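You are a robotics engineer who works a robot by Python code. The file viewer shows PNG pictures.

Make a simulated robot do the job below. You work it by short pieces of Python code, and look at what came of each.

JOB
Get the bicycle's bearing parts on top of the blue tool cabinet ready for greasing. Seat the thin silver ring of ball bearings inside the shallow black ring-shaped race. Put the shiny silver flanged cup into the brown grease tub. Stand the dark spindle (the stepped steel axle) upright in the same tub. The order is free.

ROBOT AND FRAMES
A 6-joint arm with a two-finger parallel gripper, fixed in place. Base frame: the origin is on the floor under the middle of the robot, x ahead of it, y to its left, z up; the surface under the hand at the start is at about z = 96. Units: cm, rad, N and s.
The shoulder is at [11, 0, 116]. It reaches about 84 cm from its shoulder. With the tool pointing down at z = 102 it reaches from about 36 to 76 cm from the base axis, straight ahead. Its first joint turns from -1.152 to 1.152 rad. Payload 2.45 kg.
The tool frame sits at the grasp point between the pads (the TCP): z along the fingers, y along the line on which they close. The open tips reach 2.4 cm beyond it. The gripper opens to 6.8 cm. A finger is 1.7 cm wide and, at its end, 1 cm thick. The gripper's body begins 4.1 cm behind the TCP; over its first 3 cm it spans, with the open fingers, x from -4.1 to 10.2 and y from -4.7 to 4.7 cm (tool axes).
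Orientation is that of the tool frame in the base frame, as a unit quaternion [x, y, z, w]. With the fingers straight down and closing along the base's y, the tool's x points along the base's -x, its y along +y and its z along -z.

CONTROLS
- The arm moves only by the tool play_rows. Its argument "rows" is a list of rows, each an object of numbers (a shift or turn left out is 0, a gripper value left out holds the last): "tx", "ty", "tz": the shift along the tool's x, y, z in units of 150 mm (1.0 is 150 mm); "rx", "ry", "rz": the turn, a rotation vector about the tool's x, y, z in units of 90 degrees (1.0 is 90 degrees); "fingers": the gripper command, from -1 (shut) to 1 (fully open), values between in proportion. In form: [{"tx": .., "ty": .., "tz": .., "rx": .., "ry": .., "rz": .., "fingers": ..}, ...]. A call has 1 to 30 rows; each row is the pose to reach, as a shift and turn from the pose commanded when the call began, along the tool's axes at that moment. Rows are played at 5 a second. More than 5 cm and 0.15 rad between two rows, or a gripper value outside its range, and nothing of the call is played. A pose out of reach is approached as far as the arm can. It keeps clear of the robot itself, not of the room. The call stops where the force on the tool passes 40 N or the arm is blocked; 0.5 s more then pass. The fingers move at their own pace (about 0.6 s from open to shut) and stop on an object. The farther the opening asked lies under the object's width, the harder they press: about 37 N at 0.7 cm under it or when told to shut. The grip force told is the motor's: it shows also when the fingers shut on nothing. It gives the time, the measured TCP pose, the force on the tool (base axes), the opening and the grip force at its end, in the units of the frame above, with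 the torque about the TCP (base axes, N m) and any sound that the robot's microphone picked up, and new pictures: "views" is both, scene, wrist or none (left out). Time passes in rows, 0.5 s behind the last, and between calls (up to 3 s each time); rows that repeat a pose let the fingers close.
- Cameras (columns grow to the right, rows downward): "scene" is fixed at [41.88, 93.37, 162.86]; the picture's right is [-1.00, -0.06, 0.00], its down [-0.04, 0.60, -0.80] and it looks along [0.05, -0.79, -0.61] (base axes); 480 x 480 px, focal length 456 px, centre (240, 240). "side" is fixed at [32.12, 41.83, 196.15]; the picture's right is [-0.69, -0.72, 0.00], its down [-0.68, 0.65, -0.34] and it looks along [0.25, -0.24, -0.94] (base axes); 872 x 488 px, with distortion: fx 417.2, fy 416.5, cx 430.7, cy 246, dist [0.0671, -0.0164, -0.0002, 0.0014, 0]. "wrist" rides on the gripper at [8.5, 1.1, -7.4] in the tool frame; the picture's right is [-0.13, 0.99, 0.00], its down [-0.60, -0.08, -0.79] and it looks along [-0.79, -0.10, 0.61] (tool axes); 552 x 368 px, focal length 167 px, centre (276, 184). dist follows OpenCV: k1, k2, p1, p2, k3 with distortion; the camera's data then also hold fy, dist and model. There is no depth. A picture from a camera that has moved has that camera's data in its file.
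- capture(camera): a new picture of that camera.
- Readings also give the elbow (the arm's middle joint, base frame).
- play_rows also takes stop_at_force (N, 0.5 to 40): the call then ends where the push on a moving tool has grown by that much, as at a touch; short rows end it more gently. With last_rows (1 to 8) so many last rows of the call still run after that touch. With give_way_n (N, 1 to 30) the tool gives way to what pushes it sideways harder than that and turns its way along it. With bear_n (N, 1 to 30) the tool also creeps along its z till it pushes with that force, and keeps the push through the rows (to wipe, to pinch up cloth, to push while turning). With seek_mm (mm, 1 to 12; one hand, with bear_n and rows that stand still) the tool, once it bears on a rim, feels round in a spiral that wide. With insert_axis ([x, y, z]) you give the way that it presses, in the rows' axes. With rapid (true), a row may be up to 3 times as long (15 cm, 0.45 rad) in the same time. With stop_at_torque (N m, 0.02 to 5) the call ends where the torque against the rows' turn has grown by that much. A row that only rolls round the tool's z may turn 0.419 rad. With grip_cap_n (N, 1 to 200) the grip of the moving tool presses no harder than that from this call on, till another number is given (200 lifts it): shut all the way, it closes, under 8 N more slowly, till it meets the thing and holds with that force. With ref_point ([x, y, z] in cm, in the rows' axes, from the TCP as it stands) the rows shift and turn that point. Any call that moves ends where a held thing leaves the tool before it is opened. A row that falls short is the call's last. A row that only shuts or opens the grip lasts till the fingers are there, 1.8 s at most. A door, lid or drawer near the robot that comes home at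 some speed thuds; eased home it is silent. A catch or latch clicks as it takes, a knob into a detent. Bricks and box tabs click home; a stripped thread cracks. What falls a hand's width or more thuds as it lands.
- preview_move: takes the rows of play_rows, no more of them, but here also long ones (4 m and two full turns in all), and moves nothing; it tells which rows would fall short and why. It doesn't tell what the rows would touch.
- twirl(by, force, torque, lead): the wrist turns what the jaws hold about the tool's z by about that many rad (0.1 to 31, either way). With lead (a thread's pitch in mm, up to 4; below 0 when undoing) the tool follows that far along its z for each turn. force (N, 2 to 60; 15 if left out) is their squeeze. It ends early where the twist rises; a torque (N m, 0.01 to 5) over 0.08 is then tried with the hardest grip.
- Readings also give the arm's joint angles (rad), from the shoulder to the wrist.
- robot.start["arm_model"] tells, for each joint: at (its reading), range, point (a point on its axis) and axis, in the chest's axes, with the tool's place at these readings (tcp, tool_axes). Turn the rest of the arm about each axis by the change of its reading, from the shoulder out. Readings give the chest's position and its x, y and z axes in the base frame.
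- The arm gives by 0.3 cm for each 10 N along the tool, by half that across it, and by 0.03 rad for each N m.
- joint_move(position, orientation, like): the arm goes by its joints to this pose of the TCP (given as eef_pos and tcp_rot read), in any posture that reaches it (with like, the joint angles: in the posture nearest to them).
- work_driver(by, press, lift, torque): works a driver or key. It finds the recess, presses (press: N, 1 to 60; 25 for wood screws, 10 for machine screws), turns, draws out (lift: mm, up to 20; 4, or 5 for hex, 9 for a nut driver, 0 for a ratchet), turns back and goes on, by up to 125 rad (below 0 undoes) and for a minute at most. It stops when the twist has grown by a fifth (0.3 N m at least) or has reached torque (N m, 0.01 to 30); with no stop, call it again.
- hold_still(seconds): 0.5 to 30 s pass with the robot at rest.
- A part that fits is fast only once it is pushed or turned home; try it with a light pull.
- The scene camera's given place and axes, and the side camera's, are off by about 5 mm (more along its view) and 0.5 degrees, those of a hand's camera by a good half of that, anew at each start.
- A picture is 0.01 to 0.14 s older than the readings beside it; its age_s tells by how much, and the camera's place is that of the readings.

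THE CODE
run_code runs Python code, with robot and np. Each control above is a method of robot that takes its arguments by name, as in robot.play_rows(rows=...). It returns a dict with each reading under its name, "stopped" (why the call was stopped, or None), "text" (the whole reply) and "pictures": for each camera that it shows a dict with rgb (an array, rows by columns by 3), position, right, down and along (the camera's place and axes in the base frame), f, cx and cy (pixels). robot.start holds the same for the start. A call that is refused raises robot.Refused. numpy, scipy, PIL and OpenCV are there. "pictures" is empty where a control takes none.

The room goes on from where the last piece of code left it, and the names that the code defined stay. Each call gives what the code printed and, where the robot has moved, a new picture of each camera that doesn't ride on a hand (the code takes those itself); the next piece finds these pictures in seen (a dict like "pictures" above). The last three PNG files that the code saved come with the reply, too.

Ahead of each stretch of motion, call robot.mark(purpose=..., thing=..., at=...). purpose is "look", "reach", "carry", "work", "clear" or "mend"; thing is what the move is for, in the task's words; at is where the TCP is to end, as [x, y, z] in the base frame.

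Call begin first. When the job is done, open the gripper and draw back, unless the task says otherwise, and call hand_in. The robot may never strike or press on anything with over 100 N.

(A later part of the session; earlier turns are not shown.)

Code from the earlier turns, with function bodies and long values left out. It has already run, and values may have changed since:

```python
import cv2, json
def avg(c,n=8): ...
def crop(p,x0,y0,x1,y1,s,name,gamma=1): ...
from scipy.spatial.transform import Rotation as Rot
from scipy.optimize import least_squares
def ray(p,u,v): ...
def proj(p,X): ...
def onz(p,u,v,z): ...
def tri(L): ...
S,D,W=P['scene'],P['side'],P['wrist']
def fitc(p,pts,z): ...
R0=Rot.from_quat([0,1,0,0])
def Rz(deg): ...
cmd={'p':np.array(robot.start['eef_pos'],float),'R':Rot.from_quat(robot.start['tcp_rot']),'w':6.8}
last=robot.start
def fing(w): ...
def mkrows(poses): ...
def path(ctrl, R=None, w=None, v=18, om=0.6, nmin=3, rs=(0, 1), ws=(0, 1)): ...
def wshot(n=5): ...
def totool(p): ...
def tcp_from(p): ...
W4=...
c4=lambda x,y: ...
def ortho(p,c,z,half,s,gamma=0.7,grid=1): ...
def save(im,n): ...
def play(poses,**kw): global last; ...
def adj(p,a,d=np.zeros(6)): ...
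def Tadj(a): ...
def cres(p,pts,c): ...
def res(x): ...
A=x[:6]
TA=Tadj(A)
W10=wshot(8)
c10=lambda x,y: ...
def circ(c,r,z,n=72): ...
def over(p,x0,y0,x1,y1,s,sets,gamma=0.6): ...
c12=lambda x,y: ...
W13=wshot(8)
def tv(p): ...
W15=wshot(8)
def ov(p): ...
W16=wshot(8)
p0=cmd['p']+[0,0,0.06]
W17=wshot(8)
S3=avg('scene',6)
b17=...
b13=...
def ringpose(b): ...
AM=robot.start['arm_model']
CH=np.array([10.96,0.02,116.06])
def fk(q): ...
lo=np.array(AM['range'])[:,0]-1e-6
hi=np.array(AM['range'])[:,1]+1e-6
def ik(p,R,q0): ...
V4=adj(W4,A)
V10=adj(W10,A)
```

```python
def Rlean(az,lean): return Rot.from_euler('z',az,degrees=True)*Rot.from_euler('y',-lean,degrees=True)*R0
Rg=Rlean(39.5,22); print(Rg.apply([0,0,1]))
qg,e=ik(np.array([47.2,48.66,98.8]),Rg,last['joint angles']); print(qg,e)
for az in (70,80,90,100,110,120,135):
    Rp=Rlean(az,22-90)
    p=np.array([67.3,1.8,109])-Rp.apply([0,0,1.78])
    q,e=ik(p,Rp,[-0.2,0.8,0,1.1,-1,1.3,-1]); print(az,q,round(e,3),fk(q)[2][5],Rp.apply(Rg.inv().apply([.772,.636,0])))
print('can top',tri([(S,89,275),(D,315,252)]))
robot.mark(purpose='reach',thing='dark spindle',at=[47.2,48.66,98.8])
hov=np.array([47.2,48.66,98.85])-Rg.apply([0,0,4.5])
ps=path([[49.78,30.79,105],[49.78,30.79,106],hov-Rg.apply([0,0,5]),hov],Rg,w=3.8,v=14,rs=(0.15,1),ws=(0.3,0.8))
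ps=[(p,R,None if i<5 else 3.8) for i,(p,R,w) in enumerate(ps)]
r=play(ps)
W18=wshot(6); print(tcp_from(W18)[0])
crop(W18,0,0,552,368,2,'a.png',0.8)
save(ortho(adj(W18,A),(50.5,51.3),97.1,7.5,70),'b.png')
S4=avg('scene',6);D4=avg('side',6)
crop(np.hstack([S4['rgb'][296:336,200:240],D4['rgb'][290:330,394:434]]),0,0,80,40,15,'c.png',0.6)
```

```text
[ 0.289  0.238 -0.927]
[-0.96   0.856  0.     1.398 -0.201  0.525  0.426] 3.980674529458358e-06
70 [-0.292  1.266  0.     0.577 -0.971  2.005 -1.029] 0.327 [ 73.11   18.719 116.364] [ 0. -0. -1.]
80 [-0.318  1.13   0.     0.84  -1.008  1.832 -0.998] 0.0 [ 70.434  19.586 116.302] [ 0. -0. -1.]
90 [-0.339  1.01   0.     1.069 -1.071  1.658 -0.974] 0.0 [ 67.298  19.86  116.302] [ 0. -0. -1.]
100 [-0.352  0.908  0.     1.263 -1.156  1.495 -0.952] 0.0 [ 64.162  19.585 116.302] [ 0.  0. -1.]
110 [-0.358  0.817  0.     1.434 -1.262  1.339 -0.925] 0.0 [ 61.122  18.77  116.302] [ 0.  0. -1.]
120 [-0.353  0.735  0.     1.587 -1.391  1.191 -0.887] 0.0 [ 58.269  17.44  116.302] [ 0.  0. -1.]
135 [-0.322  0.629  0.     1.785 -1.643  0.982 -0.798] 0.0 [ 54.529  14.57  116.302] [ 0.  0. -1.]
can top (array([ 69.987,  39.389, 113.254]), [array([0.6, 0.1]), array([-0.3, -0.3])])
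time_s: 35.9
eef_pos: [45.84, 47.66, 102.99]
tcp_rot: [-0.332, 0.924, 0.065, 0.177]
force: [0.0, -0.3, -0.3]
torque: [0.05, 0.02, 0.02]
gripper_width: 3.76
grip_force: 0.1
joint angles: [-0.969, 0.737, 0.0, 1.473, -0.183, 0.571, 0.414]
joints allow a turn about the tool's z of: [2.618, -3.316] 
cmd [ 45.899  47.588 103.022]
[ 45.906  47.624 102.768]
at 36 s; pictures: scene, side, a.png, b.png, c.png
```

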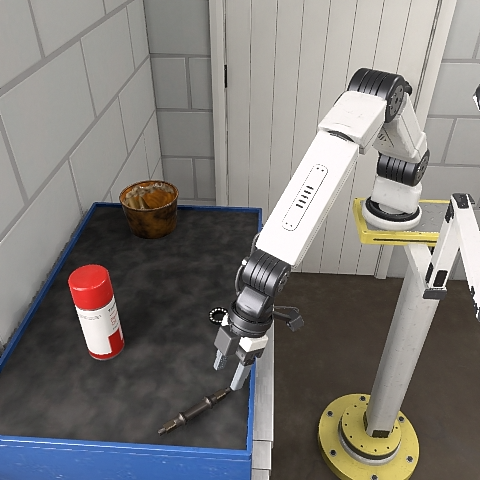

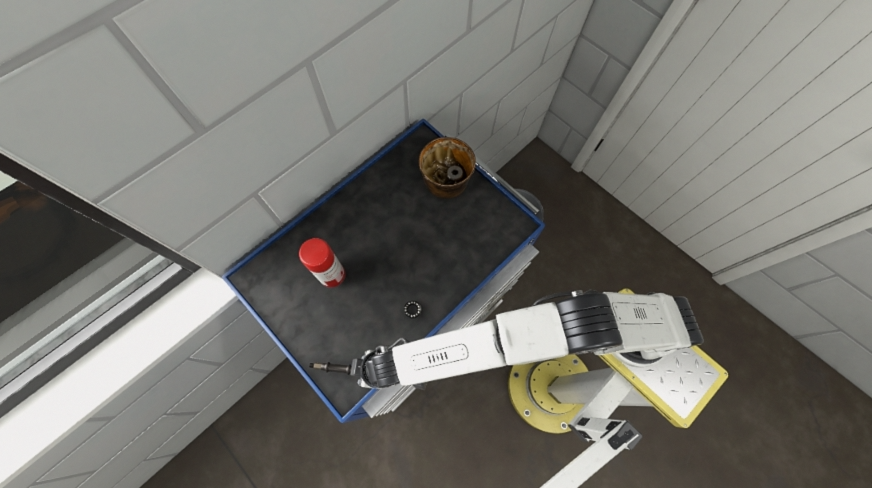

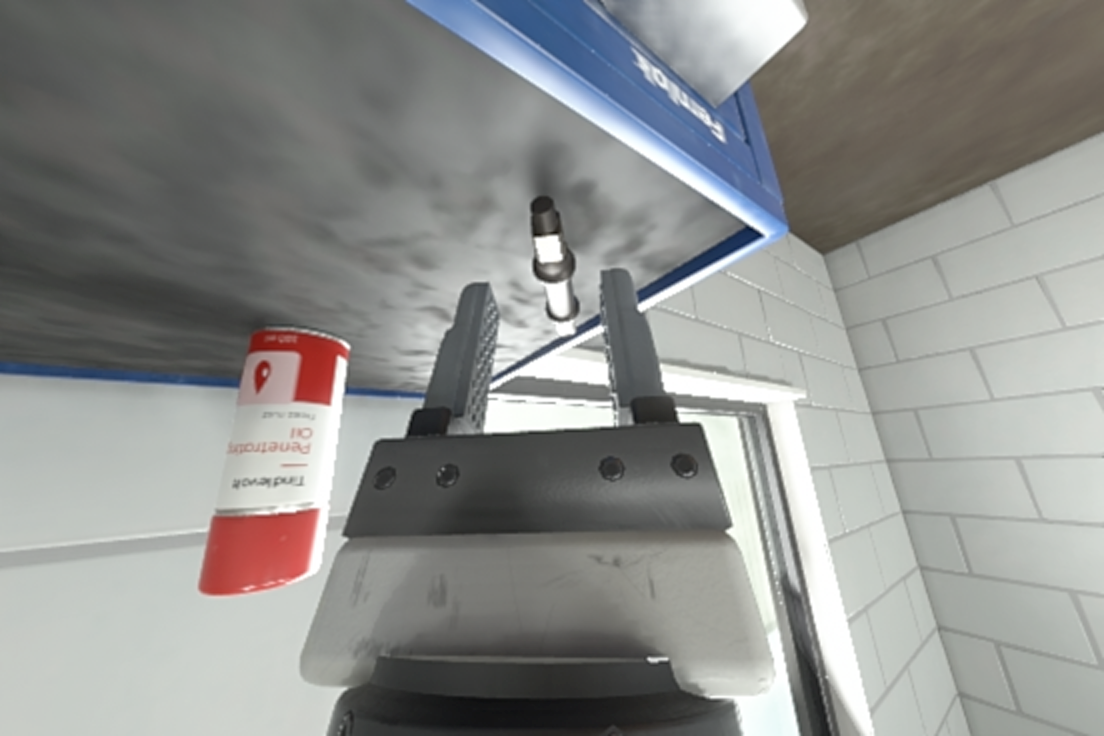

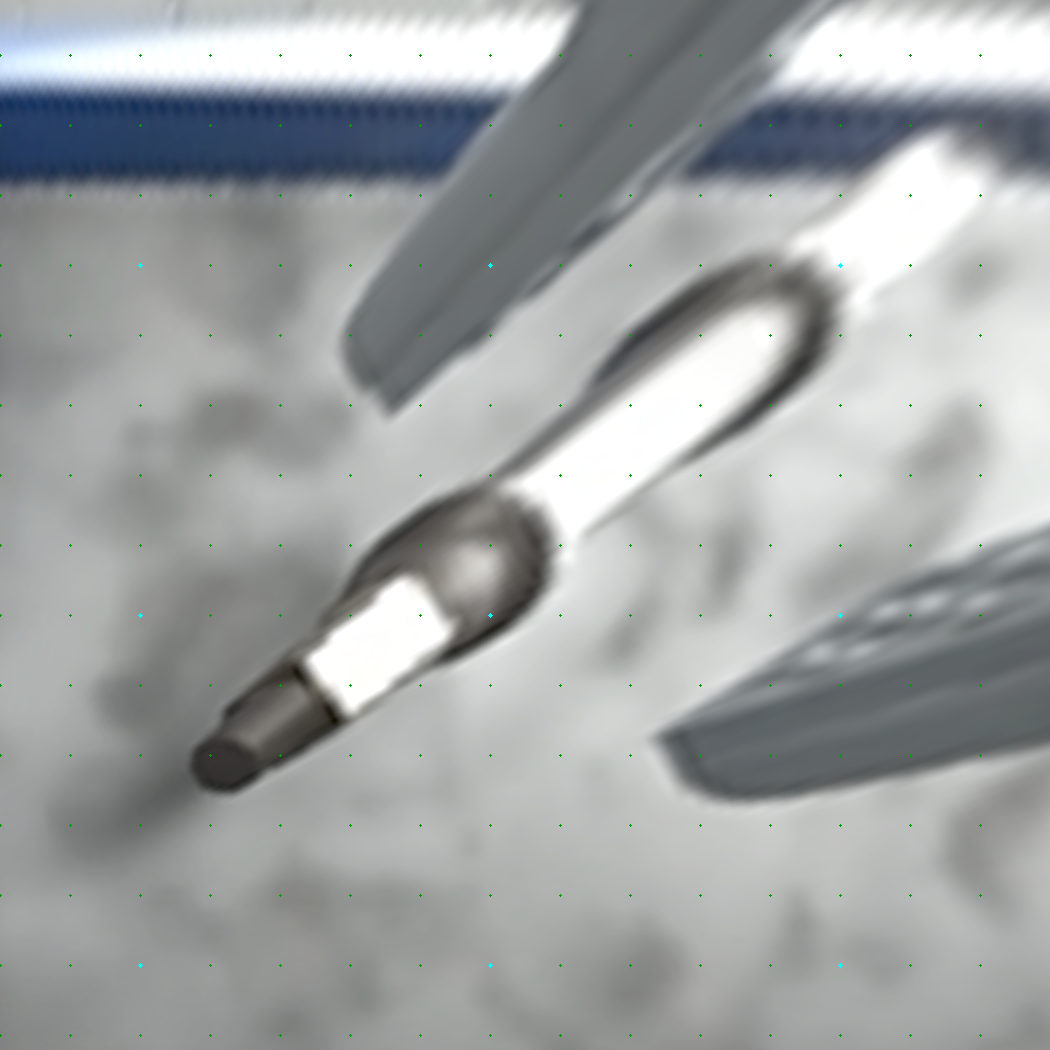

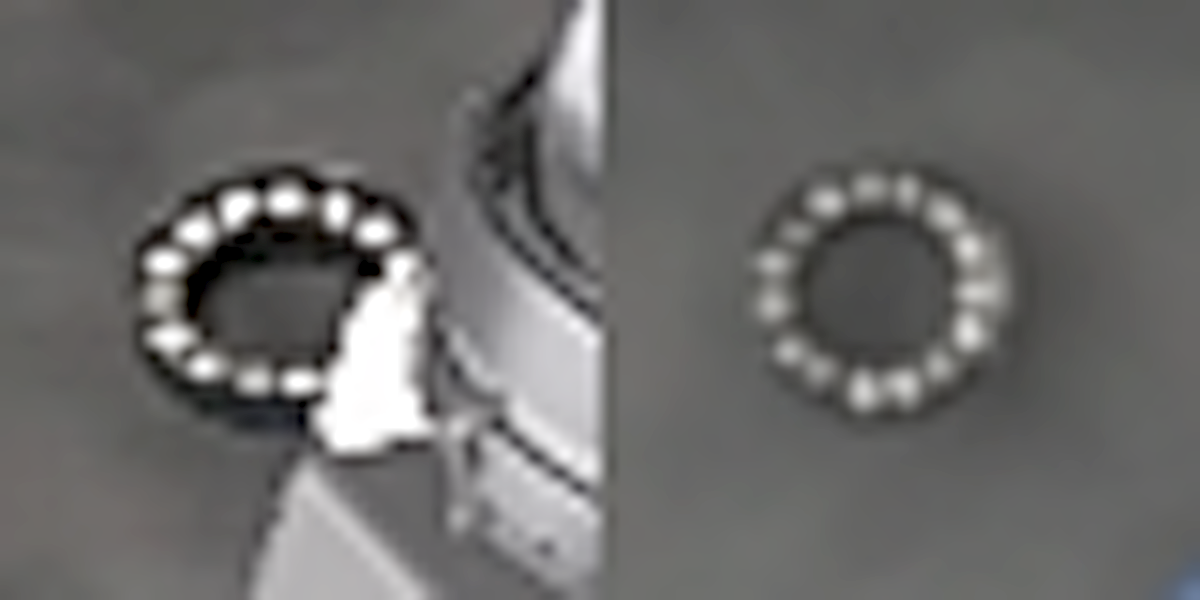

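```python
V=adj(W18,A)
def o2w(x,y): return np.array([43+x/70,58.8-y/70,97.1])
E=o2w(224,763); C1=o2w(448,580); C2=o2w(715,362); 
print(E,C1,C2,np.degrees(np.arctan2(*(C2-E)[1::-1])),np.linalg.norm(C1-E),np.linalg.norm(C2-E))
for a in [(325,685),(432,603)]:
    X=onz(V,*proj(V,o2w(*a))[0],97.75); print(X,np.linalg.norm((X-E)[:2]))
def spin_model(E,d,L=13.1):
    d=np.array(d,float); d/=np.linalg.norm(d); u=np.cross(d,[0.1,1,0.05]);u/=np.linalg.norm(u); v=np.cross(d,u)
    t=np.linspace(0,2*np.pi,24,endpoint=False)[:,None]
    return [(E+s*d+r*(np.cos(t)*u+np.sin(t)*v),c) for s,r,c in [(0,.48,(255,0,0)),(L/2-2.4,1.1,(0,255,0)),(L/2+2.4,1.1,(0,128,255)),(L,.48,(255,0,255))]]
d=np.array([np.cos(np.radians(39.3)),np.sin(np.radians(39.3)),0])
save(over(V,245,90,310,175,12,spin_model(E,d),0.8),'a.png')
save(over(V10,355,160,445,240,12,spin_model(E,d),0.8),'b.png')
```

```text
[46.2 47.9 97.1] [49.4   50.514 97.1  ] [53.214 53.629 97.1  ] 39.238533819697864 4.132128966515728 9.05630910989005
[46.934 48.539 97.75 ] 0.9734279295245256
[48.357 49.629 97.75 ] 2.7649970151241137
at 36 s; pictures: a.png, b.png
```

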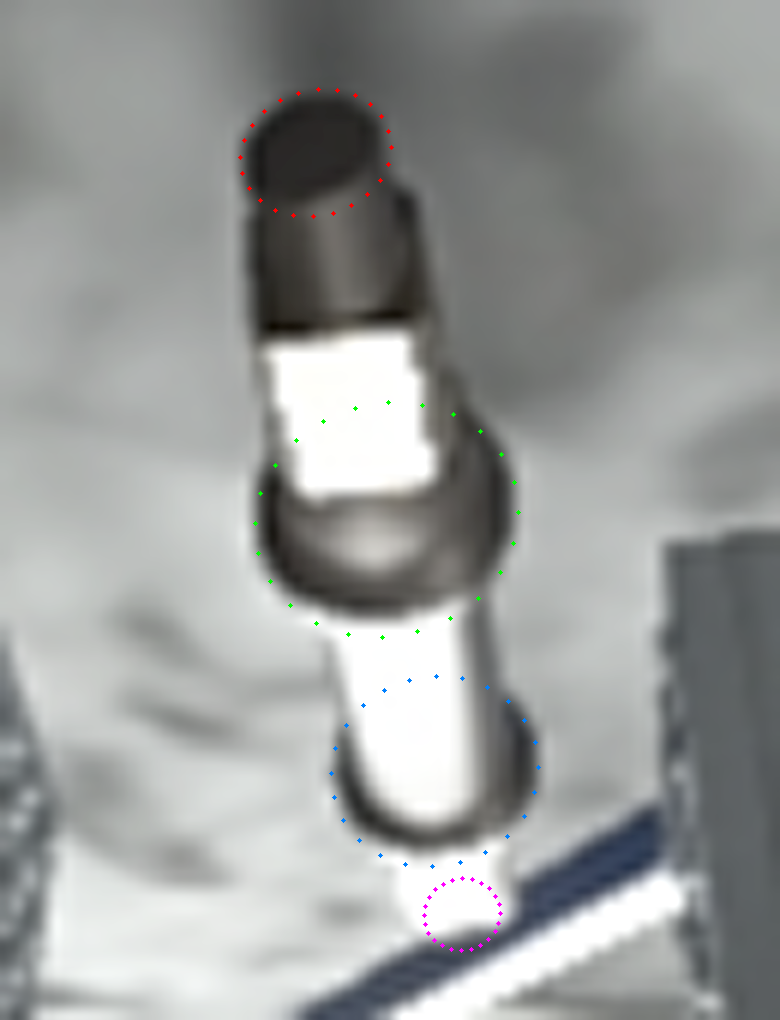

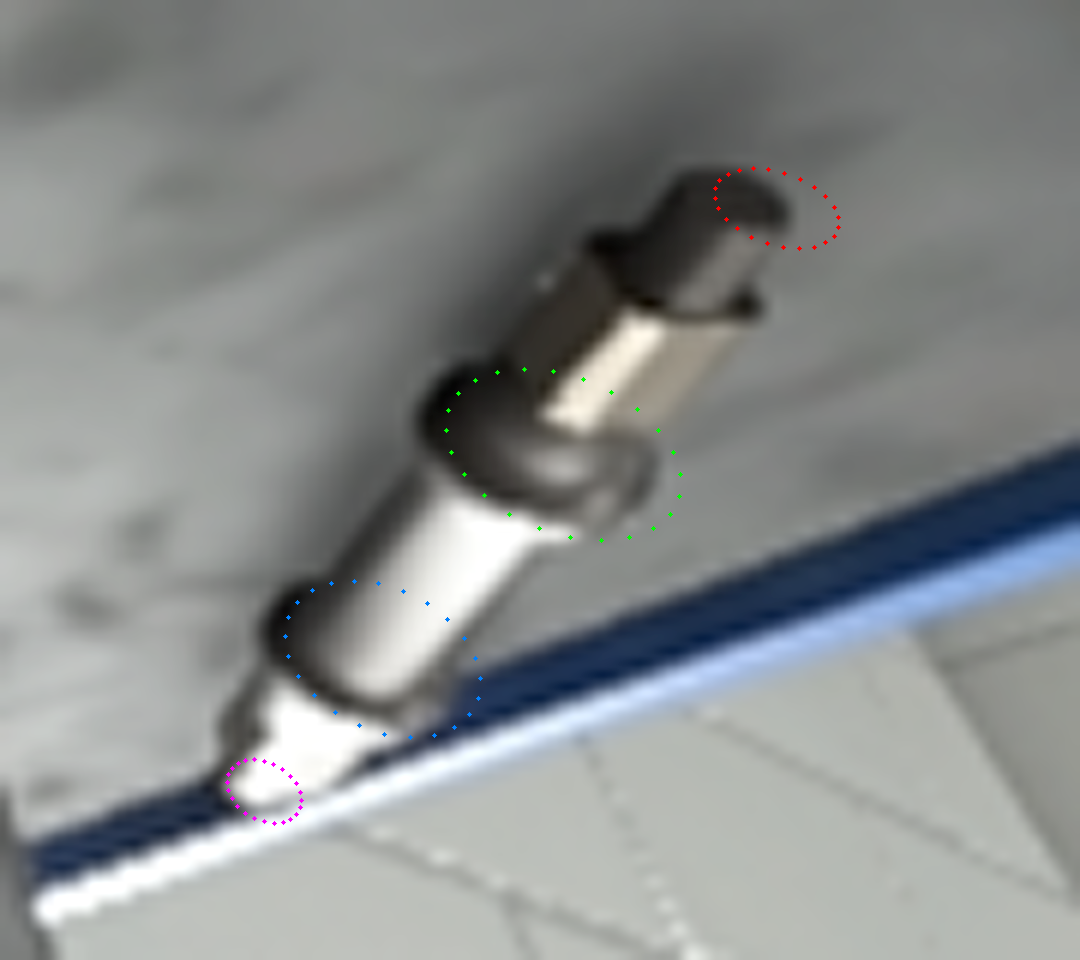

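```python
Rg=Rlean(39.3,22)
robot.mark(purpose='reach',thing='dark spindle',at=[47.22,48.68,98.9])
r=play(path([[47.22,48.68,98.9]],Rg,v=5))
W19=wshot(6); print(tcp_from(W19)[0])
crop(W19,225,110,335,210,10,'a.png',0.8)
if np.linalg.norm(r['force'])<3:
    r=play([(cmd['p'],cmd['R'],0.0)]*3,grip_cap_n=200)
    W20=wshot(8); print(tcp_from(W20)[0]); rg=r
    crop(W20,225,110,335,210,10,'b.png',0.8)
    S5=avg('scene',6)
    crop(np.vstack([S4['rgb'][370:445,145:260],S5['rgb'][370:445,145:260]]),0,0,115,150,8,'c.png',0.7)
```

```text
time_s: 37.3
eef_pos: [47.31, 48.64, 98.85]
tcp_rot: [-0.329, 0.925, 0.064, 0.177]
force: [-0.2, 0.6, -0.3]
torque: [-0.01, 0.01, 0.0]
gripper_width: 3.76
grip_force: 0.0
joint angles: [-0.958, 0.857, 0.0, 1.393, -0.194, 0.534, 0.424]
joints allow a turn about the tool's z of: [2.443, -3.316] 
cmd [47.22 48.68 98.9 ]
[47.188 48.434 98.8  ]
time_s: 38.3
eef_pos: [47.32, 48.64, 98.87]
tcp_rot: [-0.329, 0.925, 0.066, 0.177]
force: [0.7, -0.1, 1.4]
mean force: [-0.19, 0.28, 0.52]
torque: [0.03, -0.03, 0.03]
gripper_width: 1.41
grip_force: 36.5
joint angles: [-0.958, 0.857, 0.0, 1.393, -0.194, 0.534, 0.426]
joints allow a turn about the tool's z of: [2.443, -3.316] 
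cmd [47.22 48.68 98.9 ]
[47.2   48.435 98.816]
at 38 s; pictures: scene, side, a.png, b.png, c.png
```

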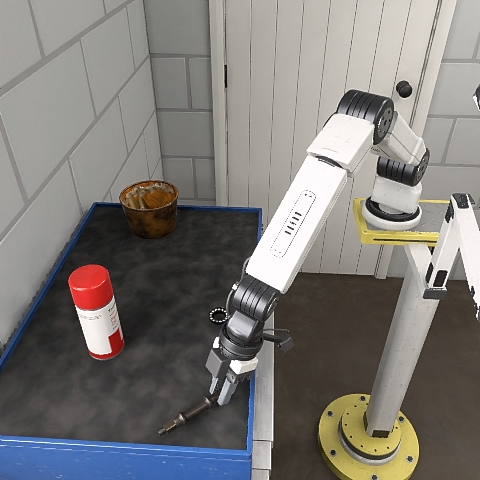

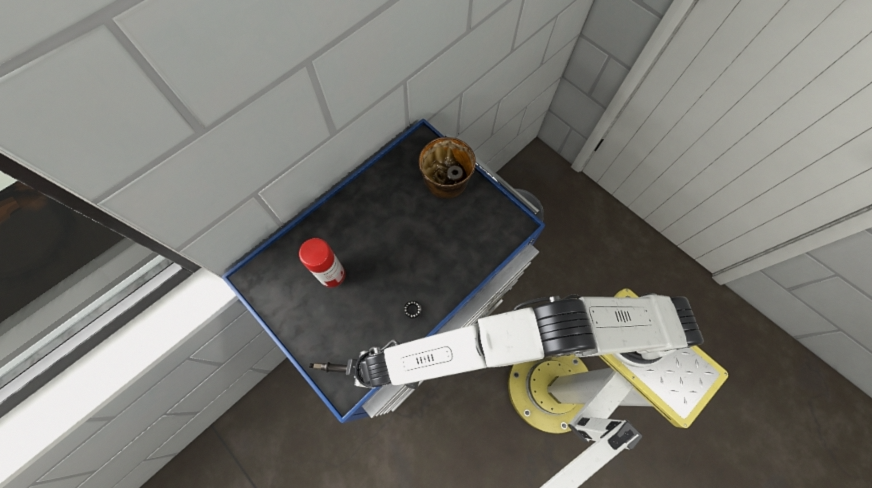

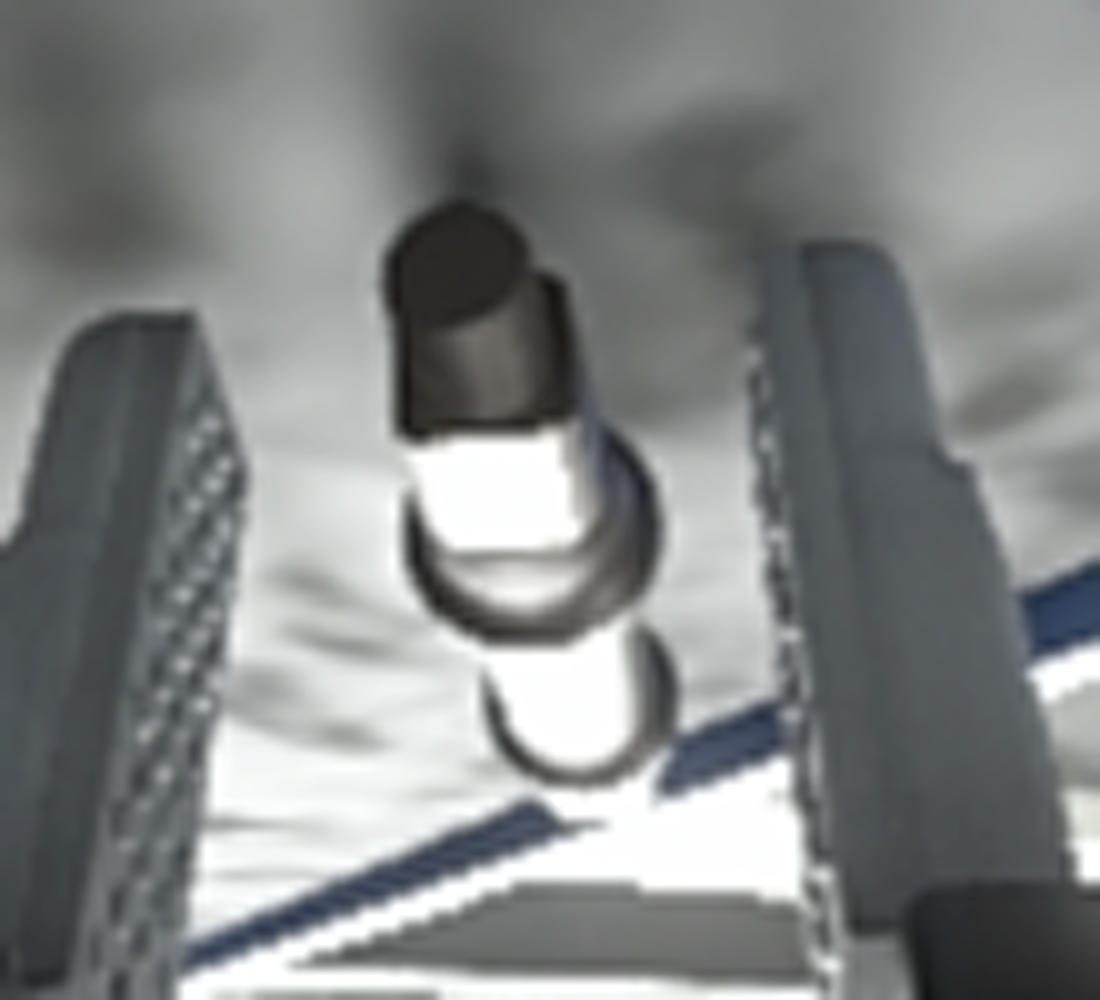

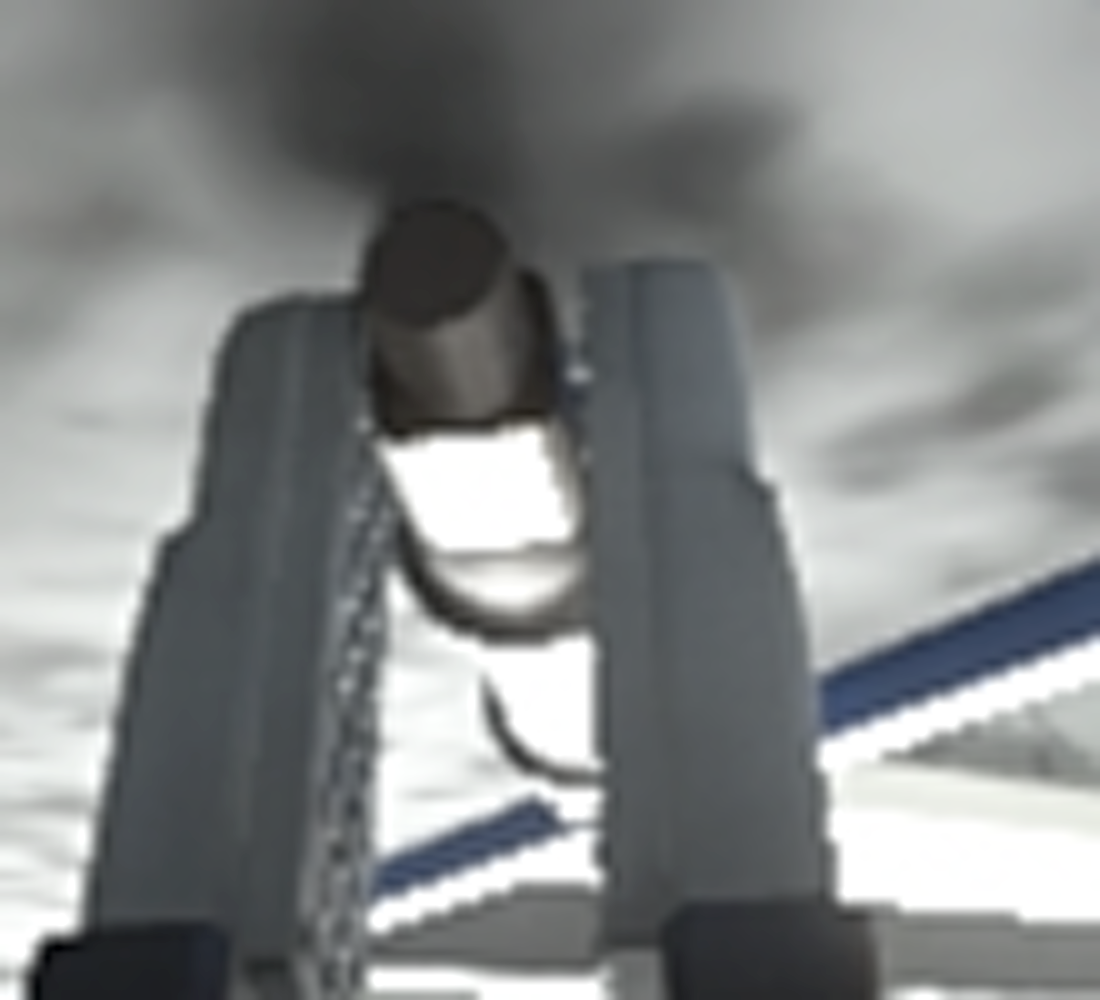

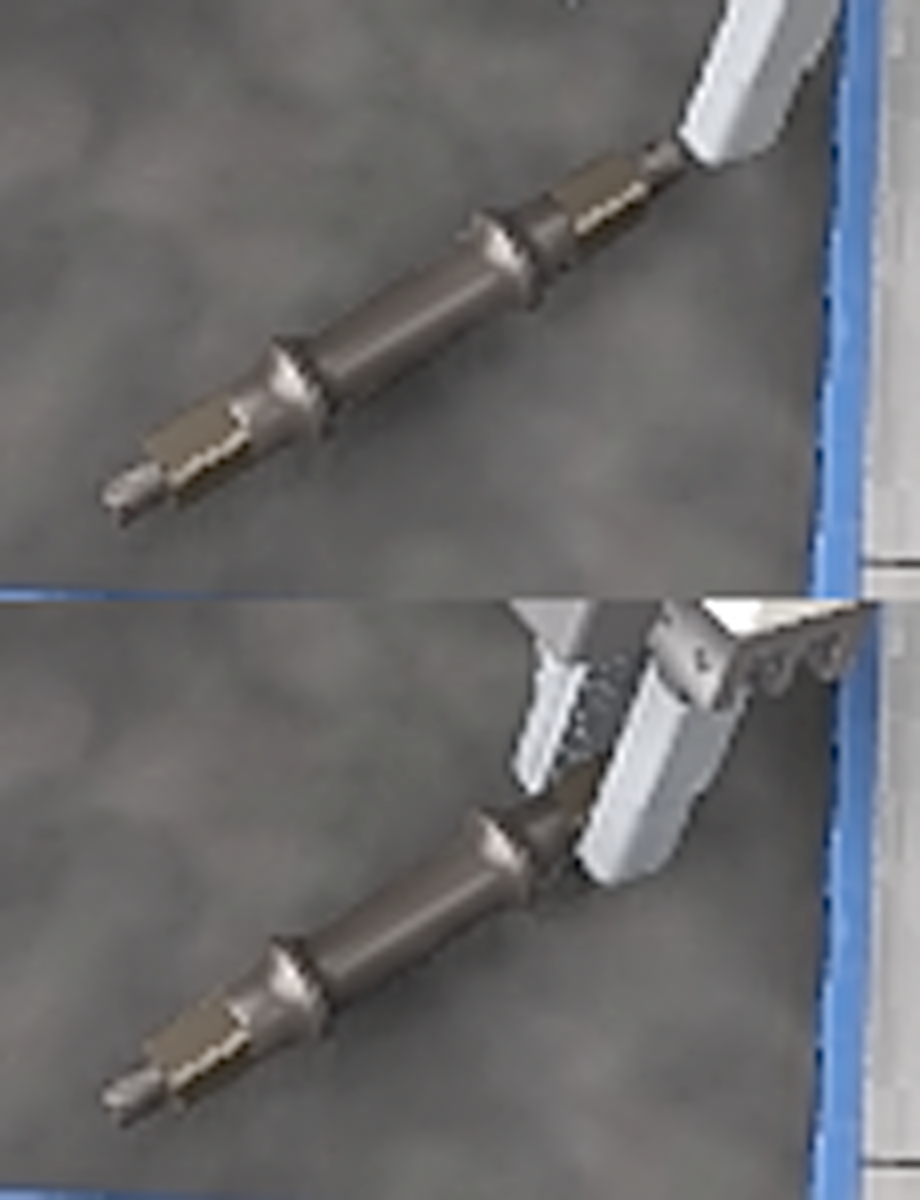

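```python
AZ=105
Rp=Rlean(AZ,-68)
gt=np.array([0,0,1.9]); st=Rg.inv().apply([np.cos(np.radians(39.3)),np.sin(np.radians(39.3)),0])
ft=gt+11.3*st
FOOT=np.array([67.8,2.0])
hov=np.r_[FOOT,107.0]-Rp.apply(ft)
ps=path([[47,48.4,113],[48,36,121],hov+[-6,6,5],hov],Rp,v=17,om=0.62,rs=(0.04,0.88))
q=np.array(last['joint angles'])
for p,R,_ in ps:
    q,e=ik(p,R,q); wr=fk(q)[2][5]; f=p+R.apply(ft)
    print(p.round(1),'foot',f.round(1),'wrist',wr.round(1),q.round(2),round(e,2))
print(robot.preview_move(rows=mkrows(ps))['text'])
```

```text
[47.2 48.7 99.2] foot [56.5 56.3 97.4] wrist [ 42.1  44.5 115.6] [-0.96  0.85  0.    1.4  -0.2   0.53  0.43] 0.0
[ 47.2  48.6 100. ] foot [56.5 56.2 98.3] wrist [ 42.1  44.4 116.4] [-0.96  0.83  0.    1.4  -0.2   0.55  0.42] 0.0
[ 47.2  48.5 101.4] foot [56.5 56.1 99.6] wrist [ 42.1  44.3 117.9] [-0.96  0.81  0.    1.4  -0.19  0.57  0.41] 0.0
[ 47.2  48.1 103.3] foot [ 56.2  55.9 100.9] wrist [ 42.6  44.8 120.1] [-0.96  0.79  0.    1.36 -0.17  0.69  0.34] 0.0
[ 47.3  47.3 105.7] foot [ 55.9  55.2 102.5] wrist [ 43.2  45.  122.8] [-0.95  0.76  0.    1.31 -0.16  0.83  0.26] 0.0
[ 47.6  45.8 108.4] foot [ 55.6  53.8 104.1] wrist [ 44.1  45.  125.8] [-0.94  0.74  0.    1.26 -0.16  0.99  0.17] 0.0
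[ 48.1  43.7 111. ] foot [ 55.5  51.7 105.6] wrist [ 45.2  44.5 128.4] [-0.92  0.72  0.    1.22 -0.18  1.15  0.07] 0.0
[ 48.8  41.2 113.2] foot [ 55.5  49.  106.8] wrist [ 46.3  43.6 130.5] [-0.89  0.7   0.    1.18 -0.21  1.28 -0.03] 0.0
[ 49.6  38.5 115. ] foot [ 55.6  45.9 107.6] wrist [ 47.6  42.6 132.1] [-0.86  0.69  0.    1.16 -0.25  1.4  -0.13] 0.0
[ 50.6  35.6 116.5] foot [ 55.9  42.6 108.1] wrist [ 48.8  41.4 133.2] [-0.83  0.68  0.    1.14 -0.3   1.5  -0.24] 0.0
[ 51.7  32.7 117.8] foot [ 56.4  39.  108.5] wrist [ 50.1  40.  133.8] [-0.8   0.67  0.    1.14 -0.36  1.58 -0.35] 0.0
[ 52.9  29.7 118.8] foot [ 56.9  35.3 108.8] wrist [ 51.3  38.6 134. ] [-0.76  0.66  0.    1.14 -0.44  1.64 -0.46] 0.0
[ 54.2  26.7 119.6] foot [ 57.5  31.4 108.9] wrist [ 52.5  37.  133.9] [-0.73  0.66  0.    1.16 -0.52  1.68 -0.57] 0.0
[ 55.5  23.6 120.2] foot [ 58.2  27.5 109. ] wrist [ 53.7  35.3 133.5] [-0.69  0.65  0.    1.18 -0.62  1.71 -0.68] 0.0
[ 57.   20.6 120.7] foot [ 59.1  23.4 109.1] wrist [ 54.8  33.4 132.8] [-0.65  0.65  0.    1.21 -0.72  1.71 -0.78] 0.0
[ 58.5  17.6 121.1] foot [ 60.1  19.3 109.1] wrist [ 55.9  31.5 131.8] [-0.61  0.65  0.    1.24 -0.82  1.7  -0.88] 0.0
[ 60.1  14.7 121.2] foot [ 61.2  15.2 109.1] wrist [ 57.   29.4 130.5] [-0.57  0.65  0.    1.27 -0.93  1.67 -0.97] 0.0
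[ 61.7  11.7 121.2] foot [ 62.5  11.  109.1] wrist [ 58.   27.1 129. ] [-0.52  0.65  0.    1.31 -1.04  1.64 -1.04] 0.0
[ 63.3   9.1 120.9] foot [ 63.8   7.4 108.9] wrist [ 59.1  24.9 127.5] [-0.48  0.66  0.    1.34 -1.13  1.6  -1.09] 0.0
[ 64.7   7.  120.5] foot [ 65.2   5.3 108.5] wrist [ 60.5  22.9 127.1] [-0.43  0.68  0.    1.32 -1.15  1.56 -1.11] 0.0
[ 65.8   5.5 120. ] foot [ 66.3   3.8 108. ] wrist [ 61.6  21.3 126.6] [-0.4   0.7   0.    1.31 -1.17  1.53 -1.12] 0.0
[ 66.7   4.4 119.5] foot [ 67.1   2.7 107.5] wrist [ 62.4  20.3 126.2] [-0.38  0.72  0.    1.29 -1.18  1.51 -1.13] 0.0
[ 67.2   3.9 119.2] foot [ 67.6   2.2 107.1] wrist [ 62.9  19.7 125.8] [-0.36  0.73  0.    1.28 -1.18  1.5  -1.13] 0.0
[ 67.3   3.7 119. ] foot [ 67.8   2.  107. ] wrist [ 63.1  19.6 125.6] [-0.36  0.74  0.    1.27 -1.18  1.49 -1.13] 0.0
every row is in reach
at 38 s; pictures: scene, side
```

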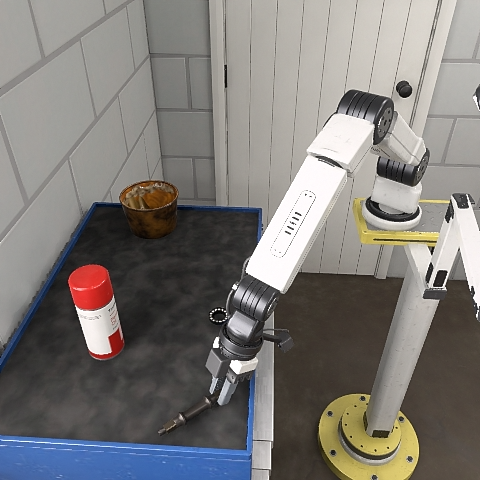

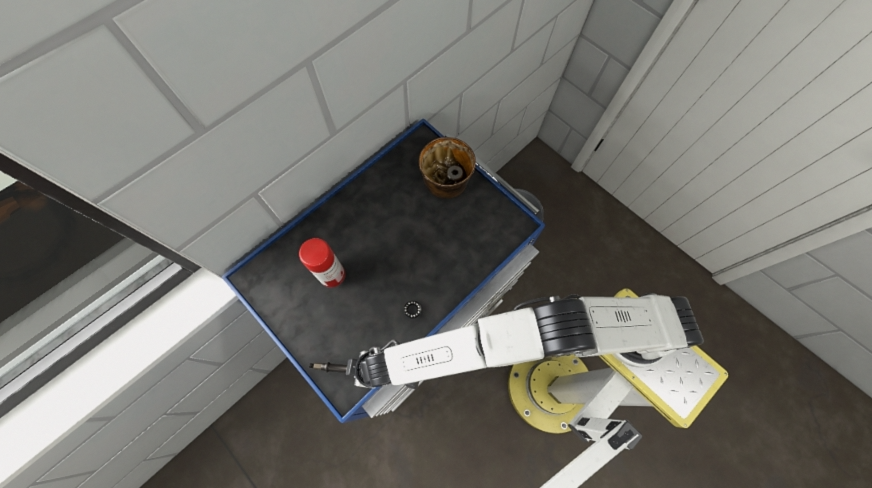

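```python
robot.mark(purpose='carry',thing='dark spindle',at=list(map(float,hov-[0,0,9.5])))
r=play(ps)
W21=wshot(8); print(tcp_from(W21)[0])
S6=avg('scene',8); D6=avg('side',8)
crop(W21,0,0,552,368,2,'a.png',0.8)
crop(W21,225,110,335,210,10,'b.png',0.8)
crop(np.hstack([S6['rgb'][110:240,115:205],D6['rgb'][90:220,400:490]]),0,0,180,130,8,'c.png',0.7)
```

```text
time_s: 43.6
eef_pos: [67.31, 3.64, 118.8]
tcp_rot: [0.658, -0.503, 0.443, 0.341]
force: [0.0, 0.4, -1.3]
torque: [0.08, 0.01, -0.01]
gripper_width: 1.41
grip_force: 36.5
joint angles: [-0.358, 0.737, 0.0, 1.276, -1.185, 1.492, -1.129]
joints allow a turn about the tool's z of: [4.014, -1.745] 
cmd [ 67.344   3.702 119.012]
[ 67.506   3.683 118.945]
at 44 s; pictures: scene, side, a.png, b.png, c.png
```

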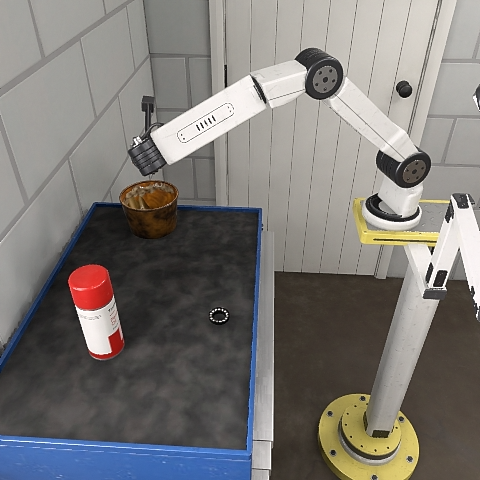

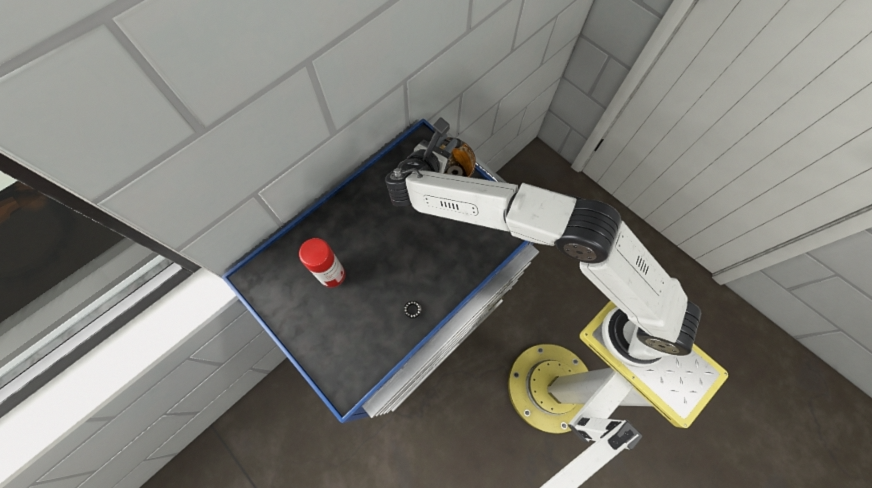

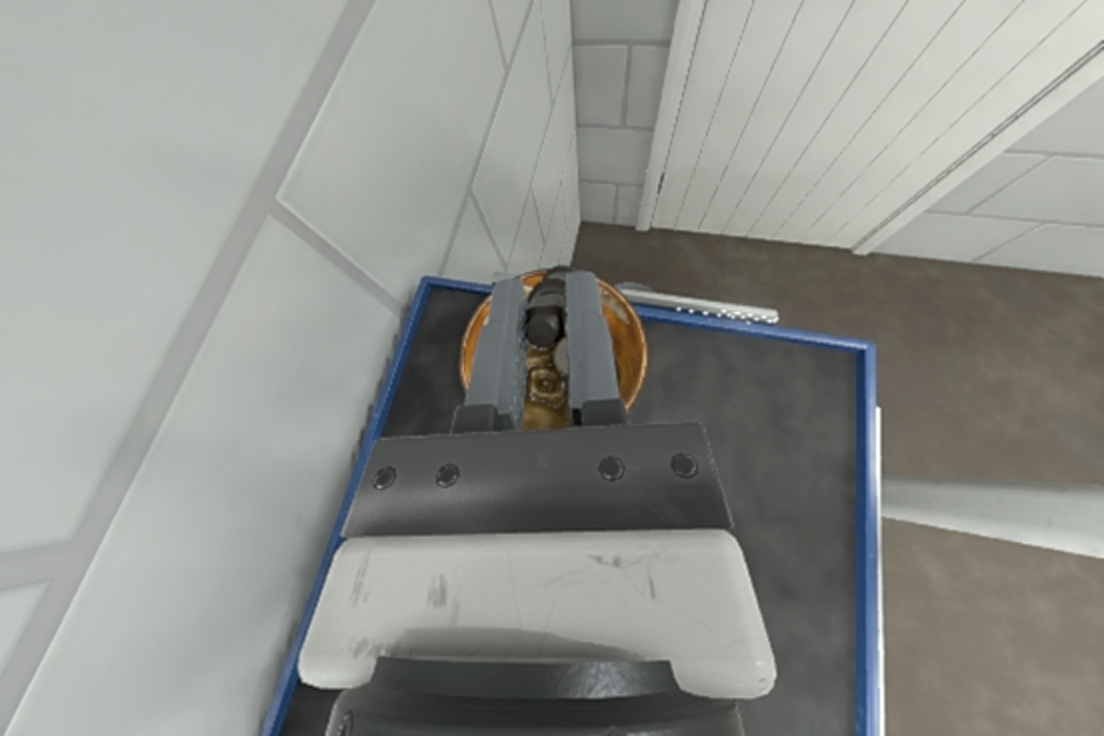

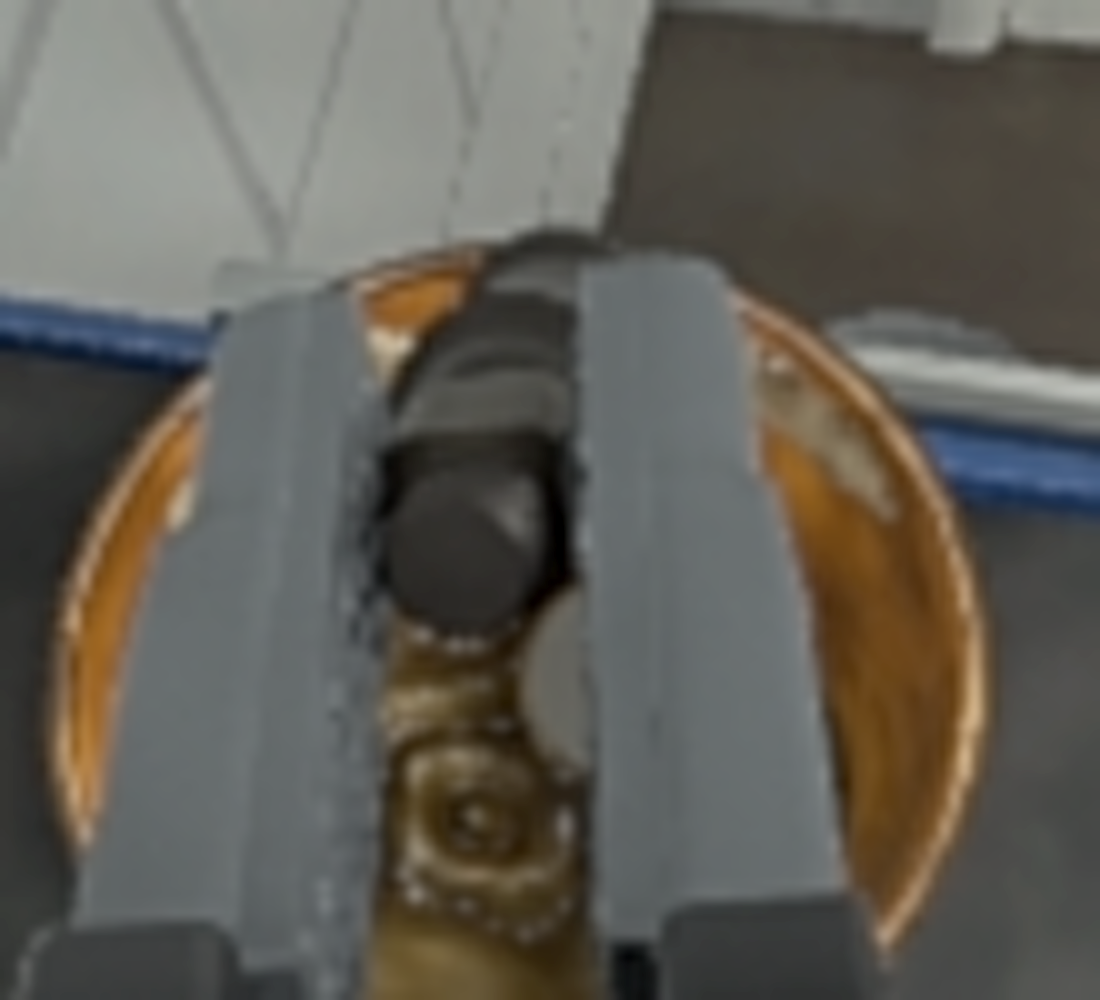

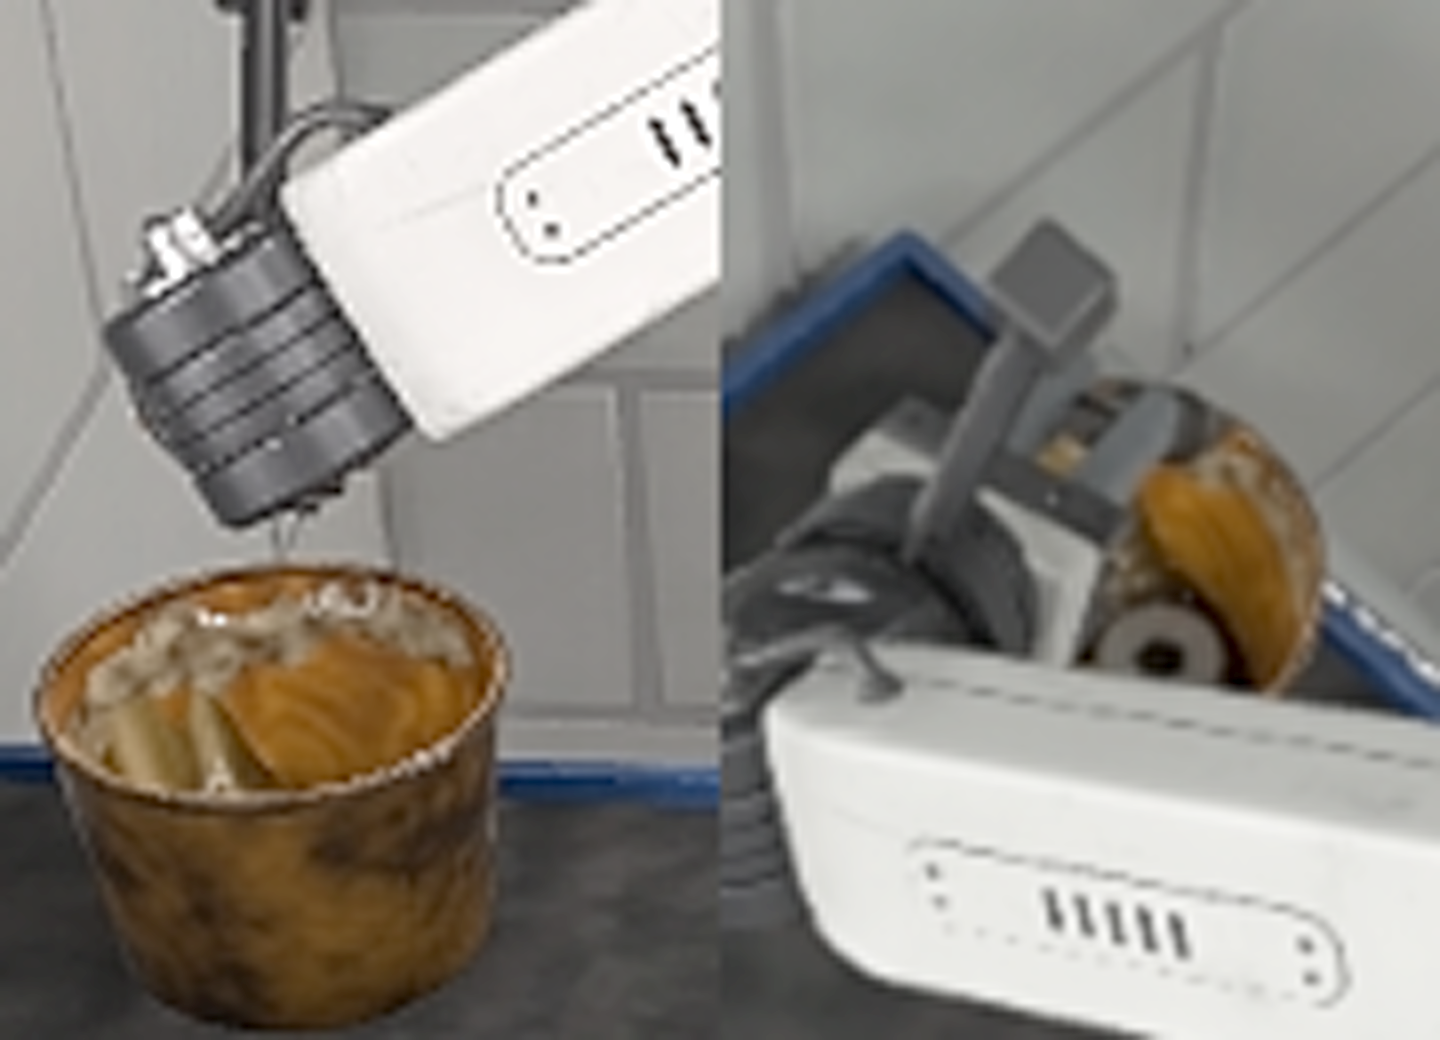

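```python
W22=wshot(16)
def stretch(p,x0,y0,x1,y1,s,lo_,hi_):
    im=cv2.resize(np.ascontiguousarray(p['rgb'][y0:y1,x0:x1]).astype(np.float32),None,fx=s,fy=s,interpolation=cv2.INTER_CUBIC)
    return (np.clip((im-lo_)/(hi_-lo_),0,1)*255).astype(np.uint8)
save(stretch(W22,255,125,295,180,20,10,110),'a.png')
save(stretch(W19,255,125,300,195,16,10,200),'b.png')
save(stretch(D6,430,125,480,165,20,10,180),'c.png')
```

```text
at 44 s; pictures: a.png, b.png, c.png
```

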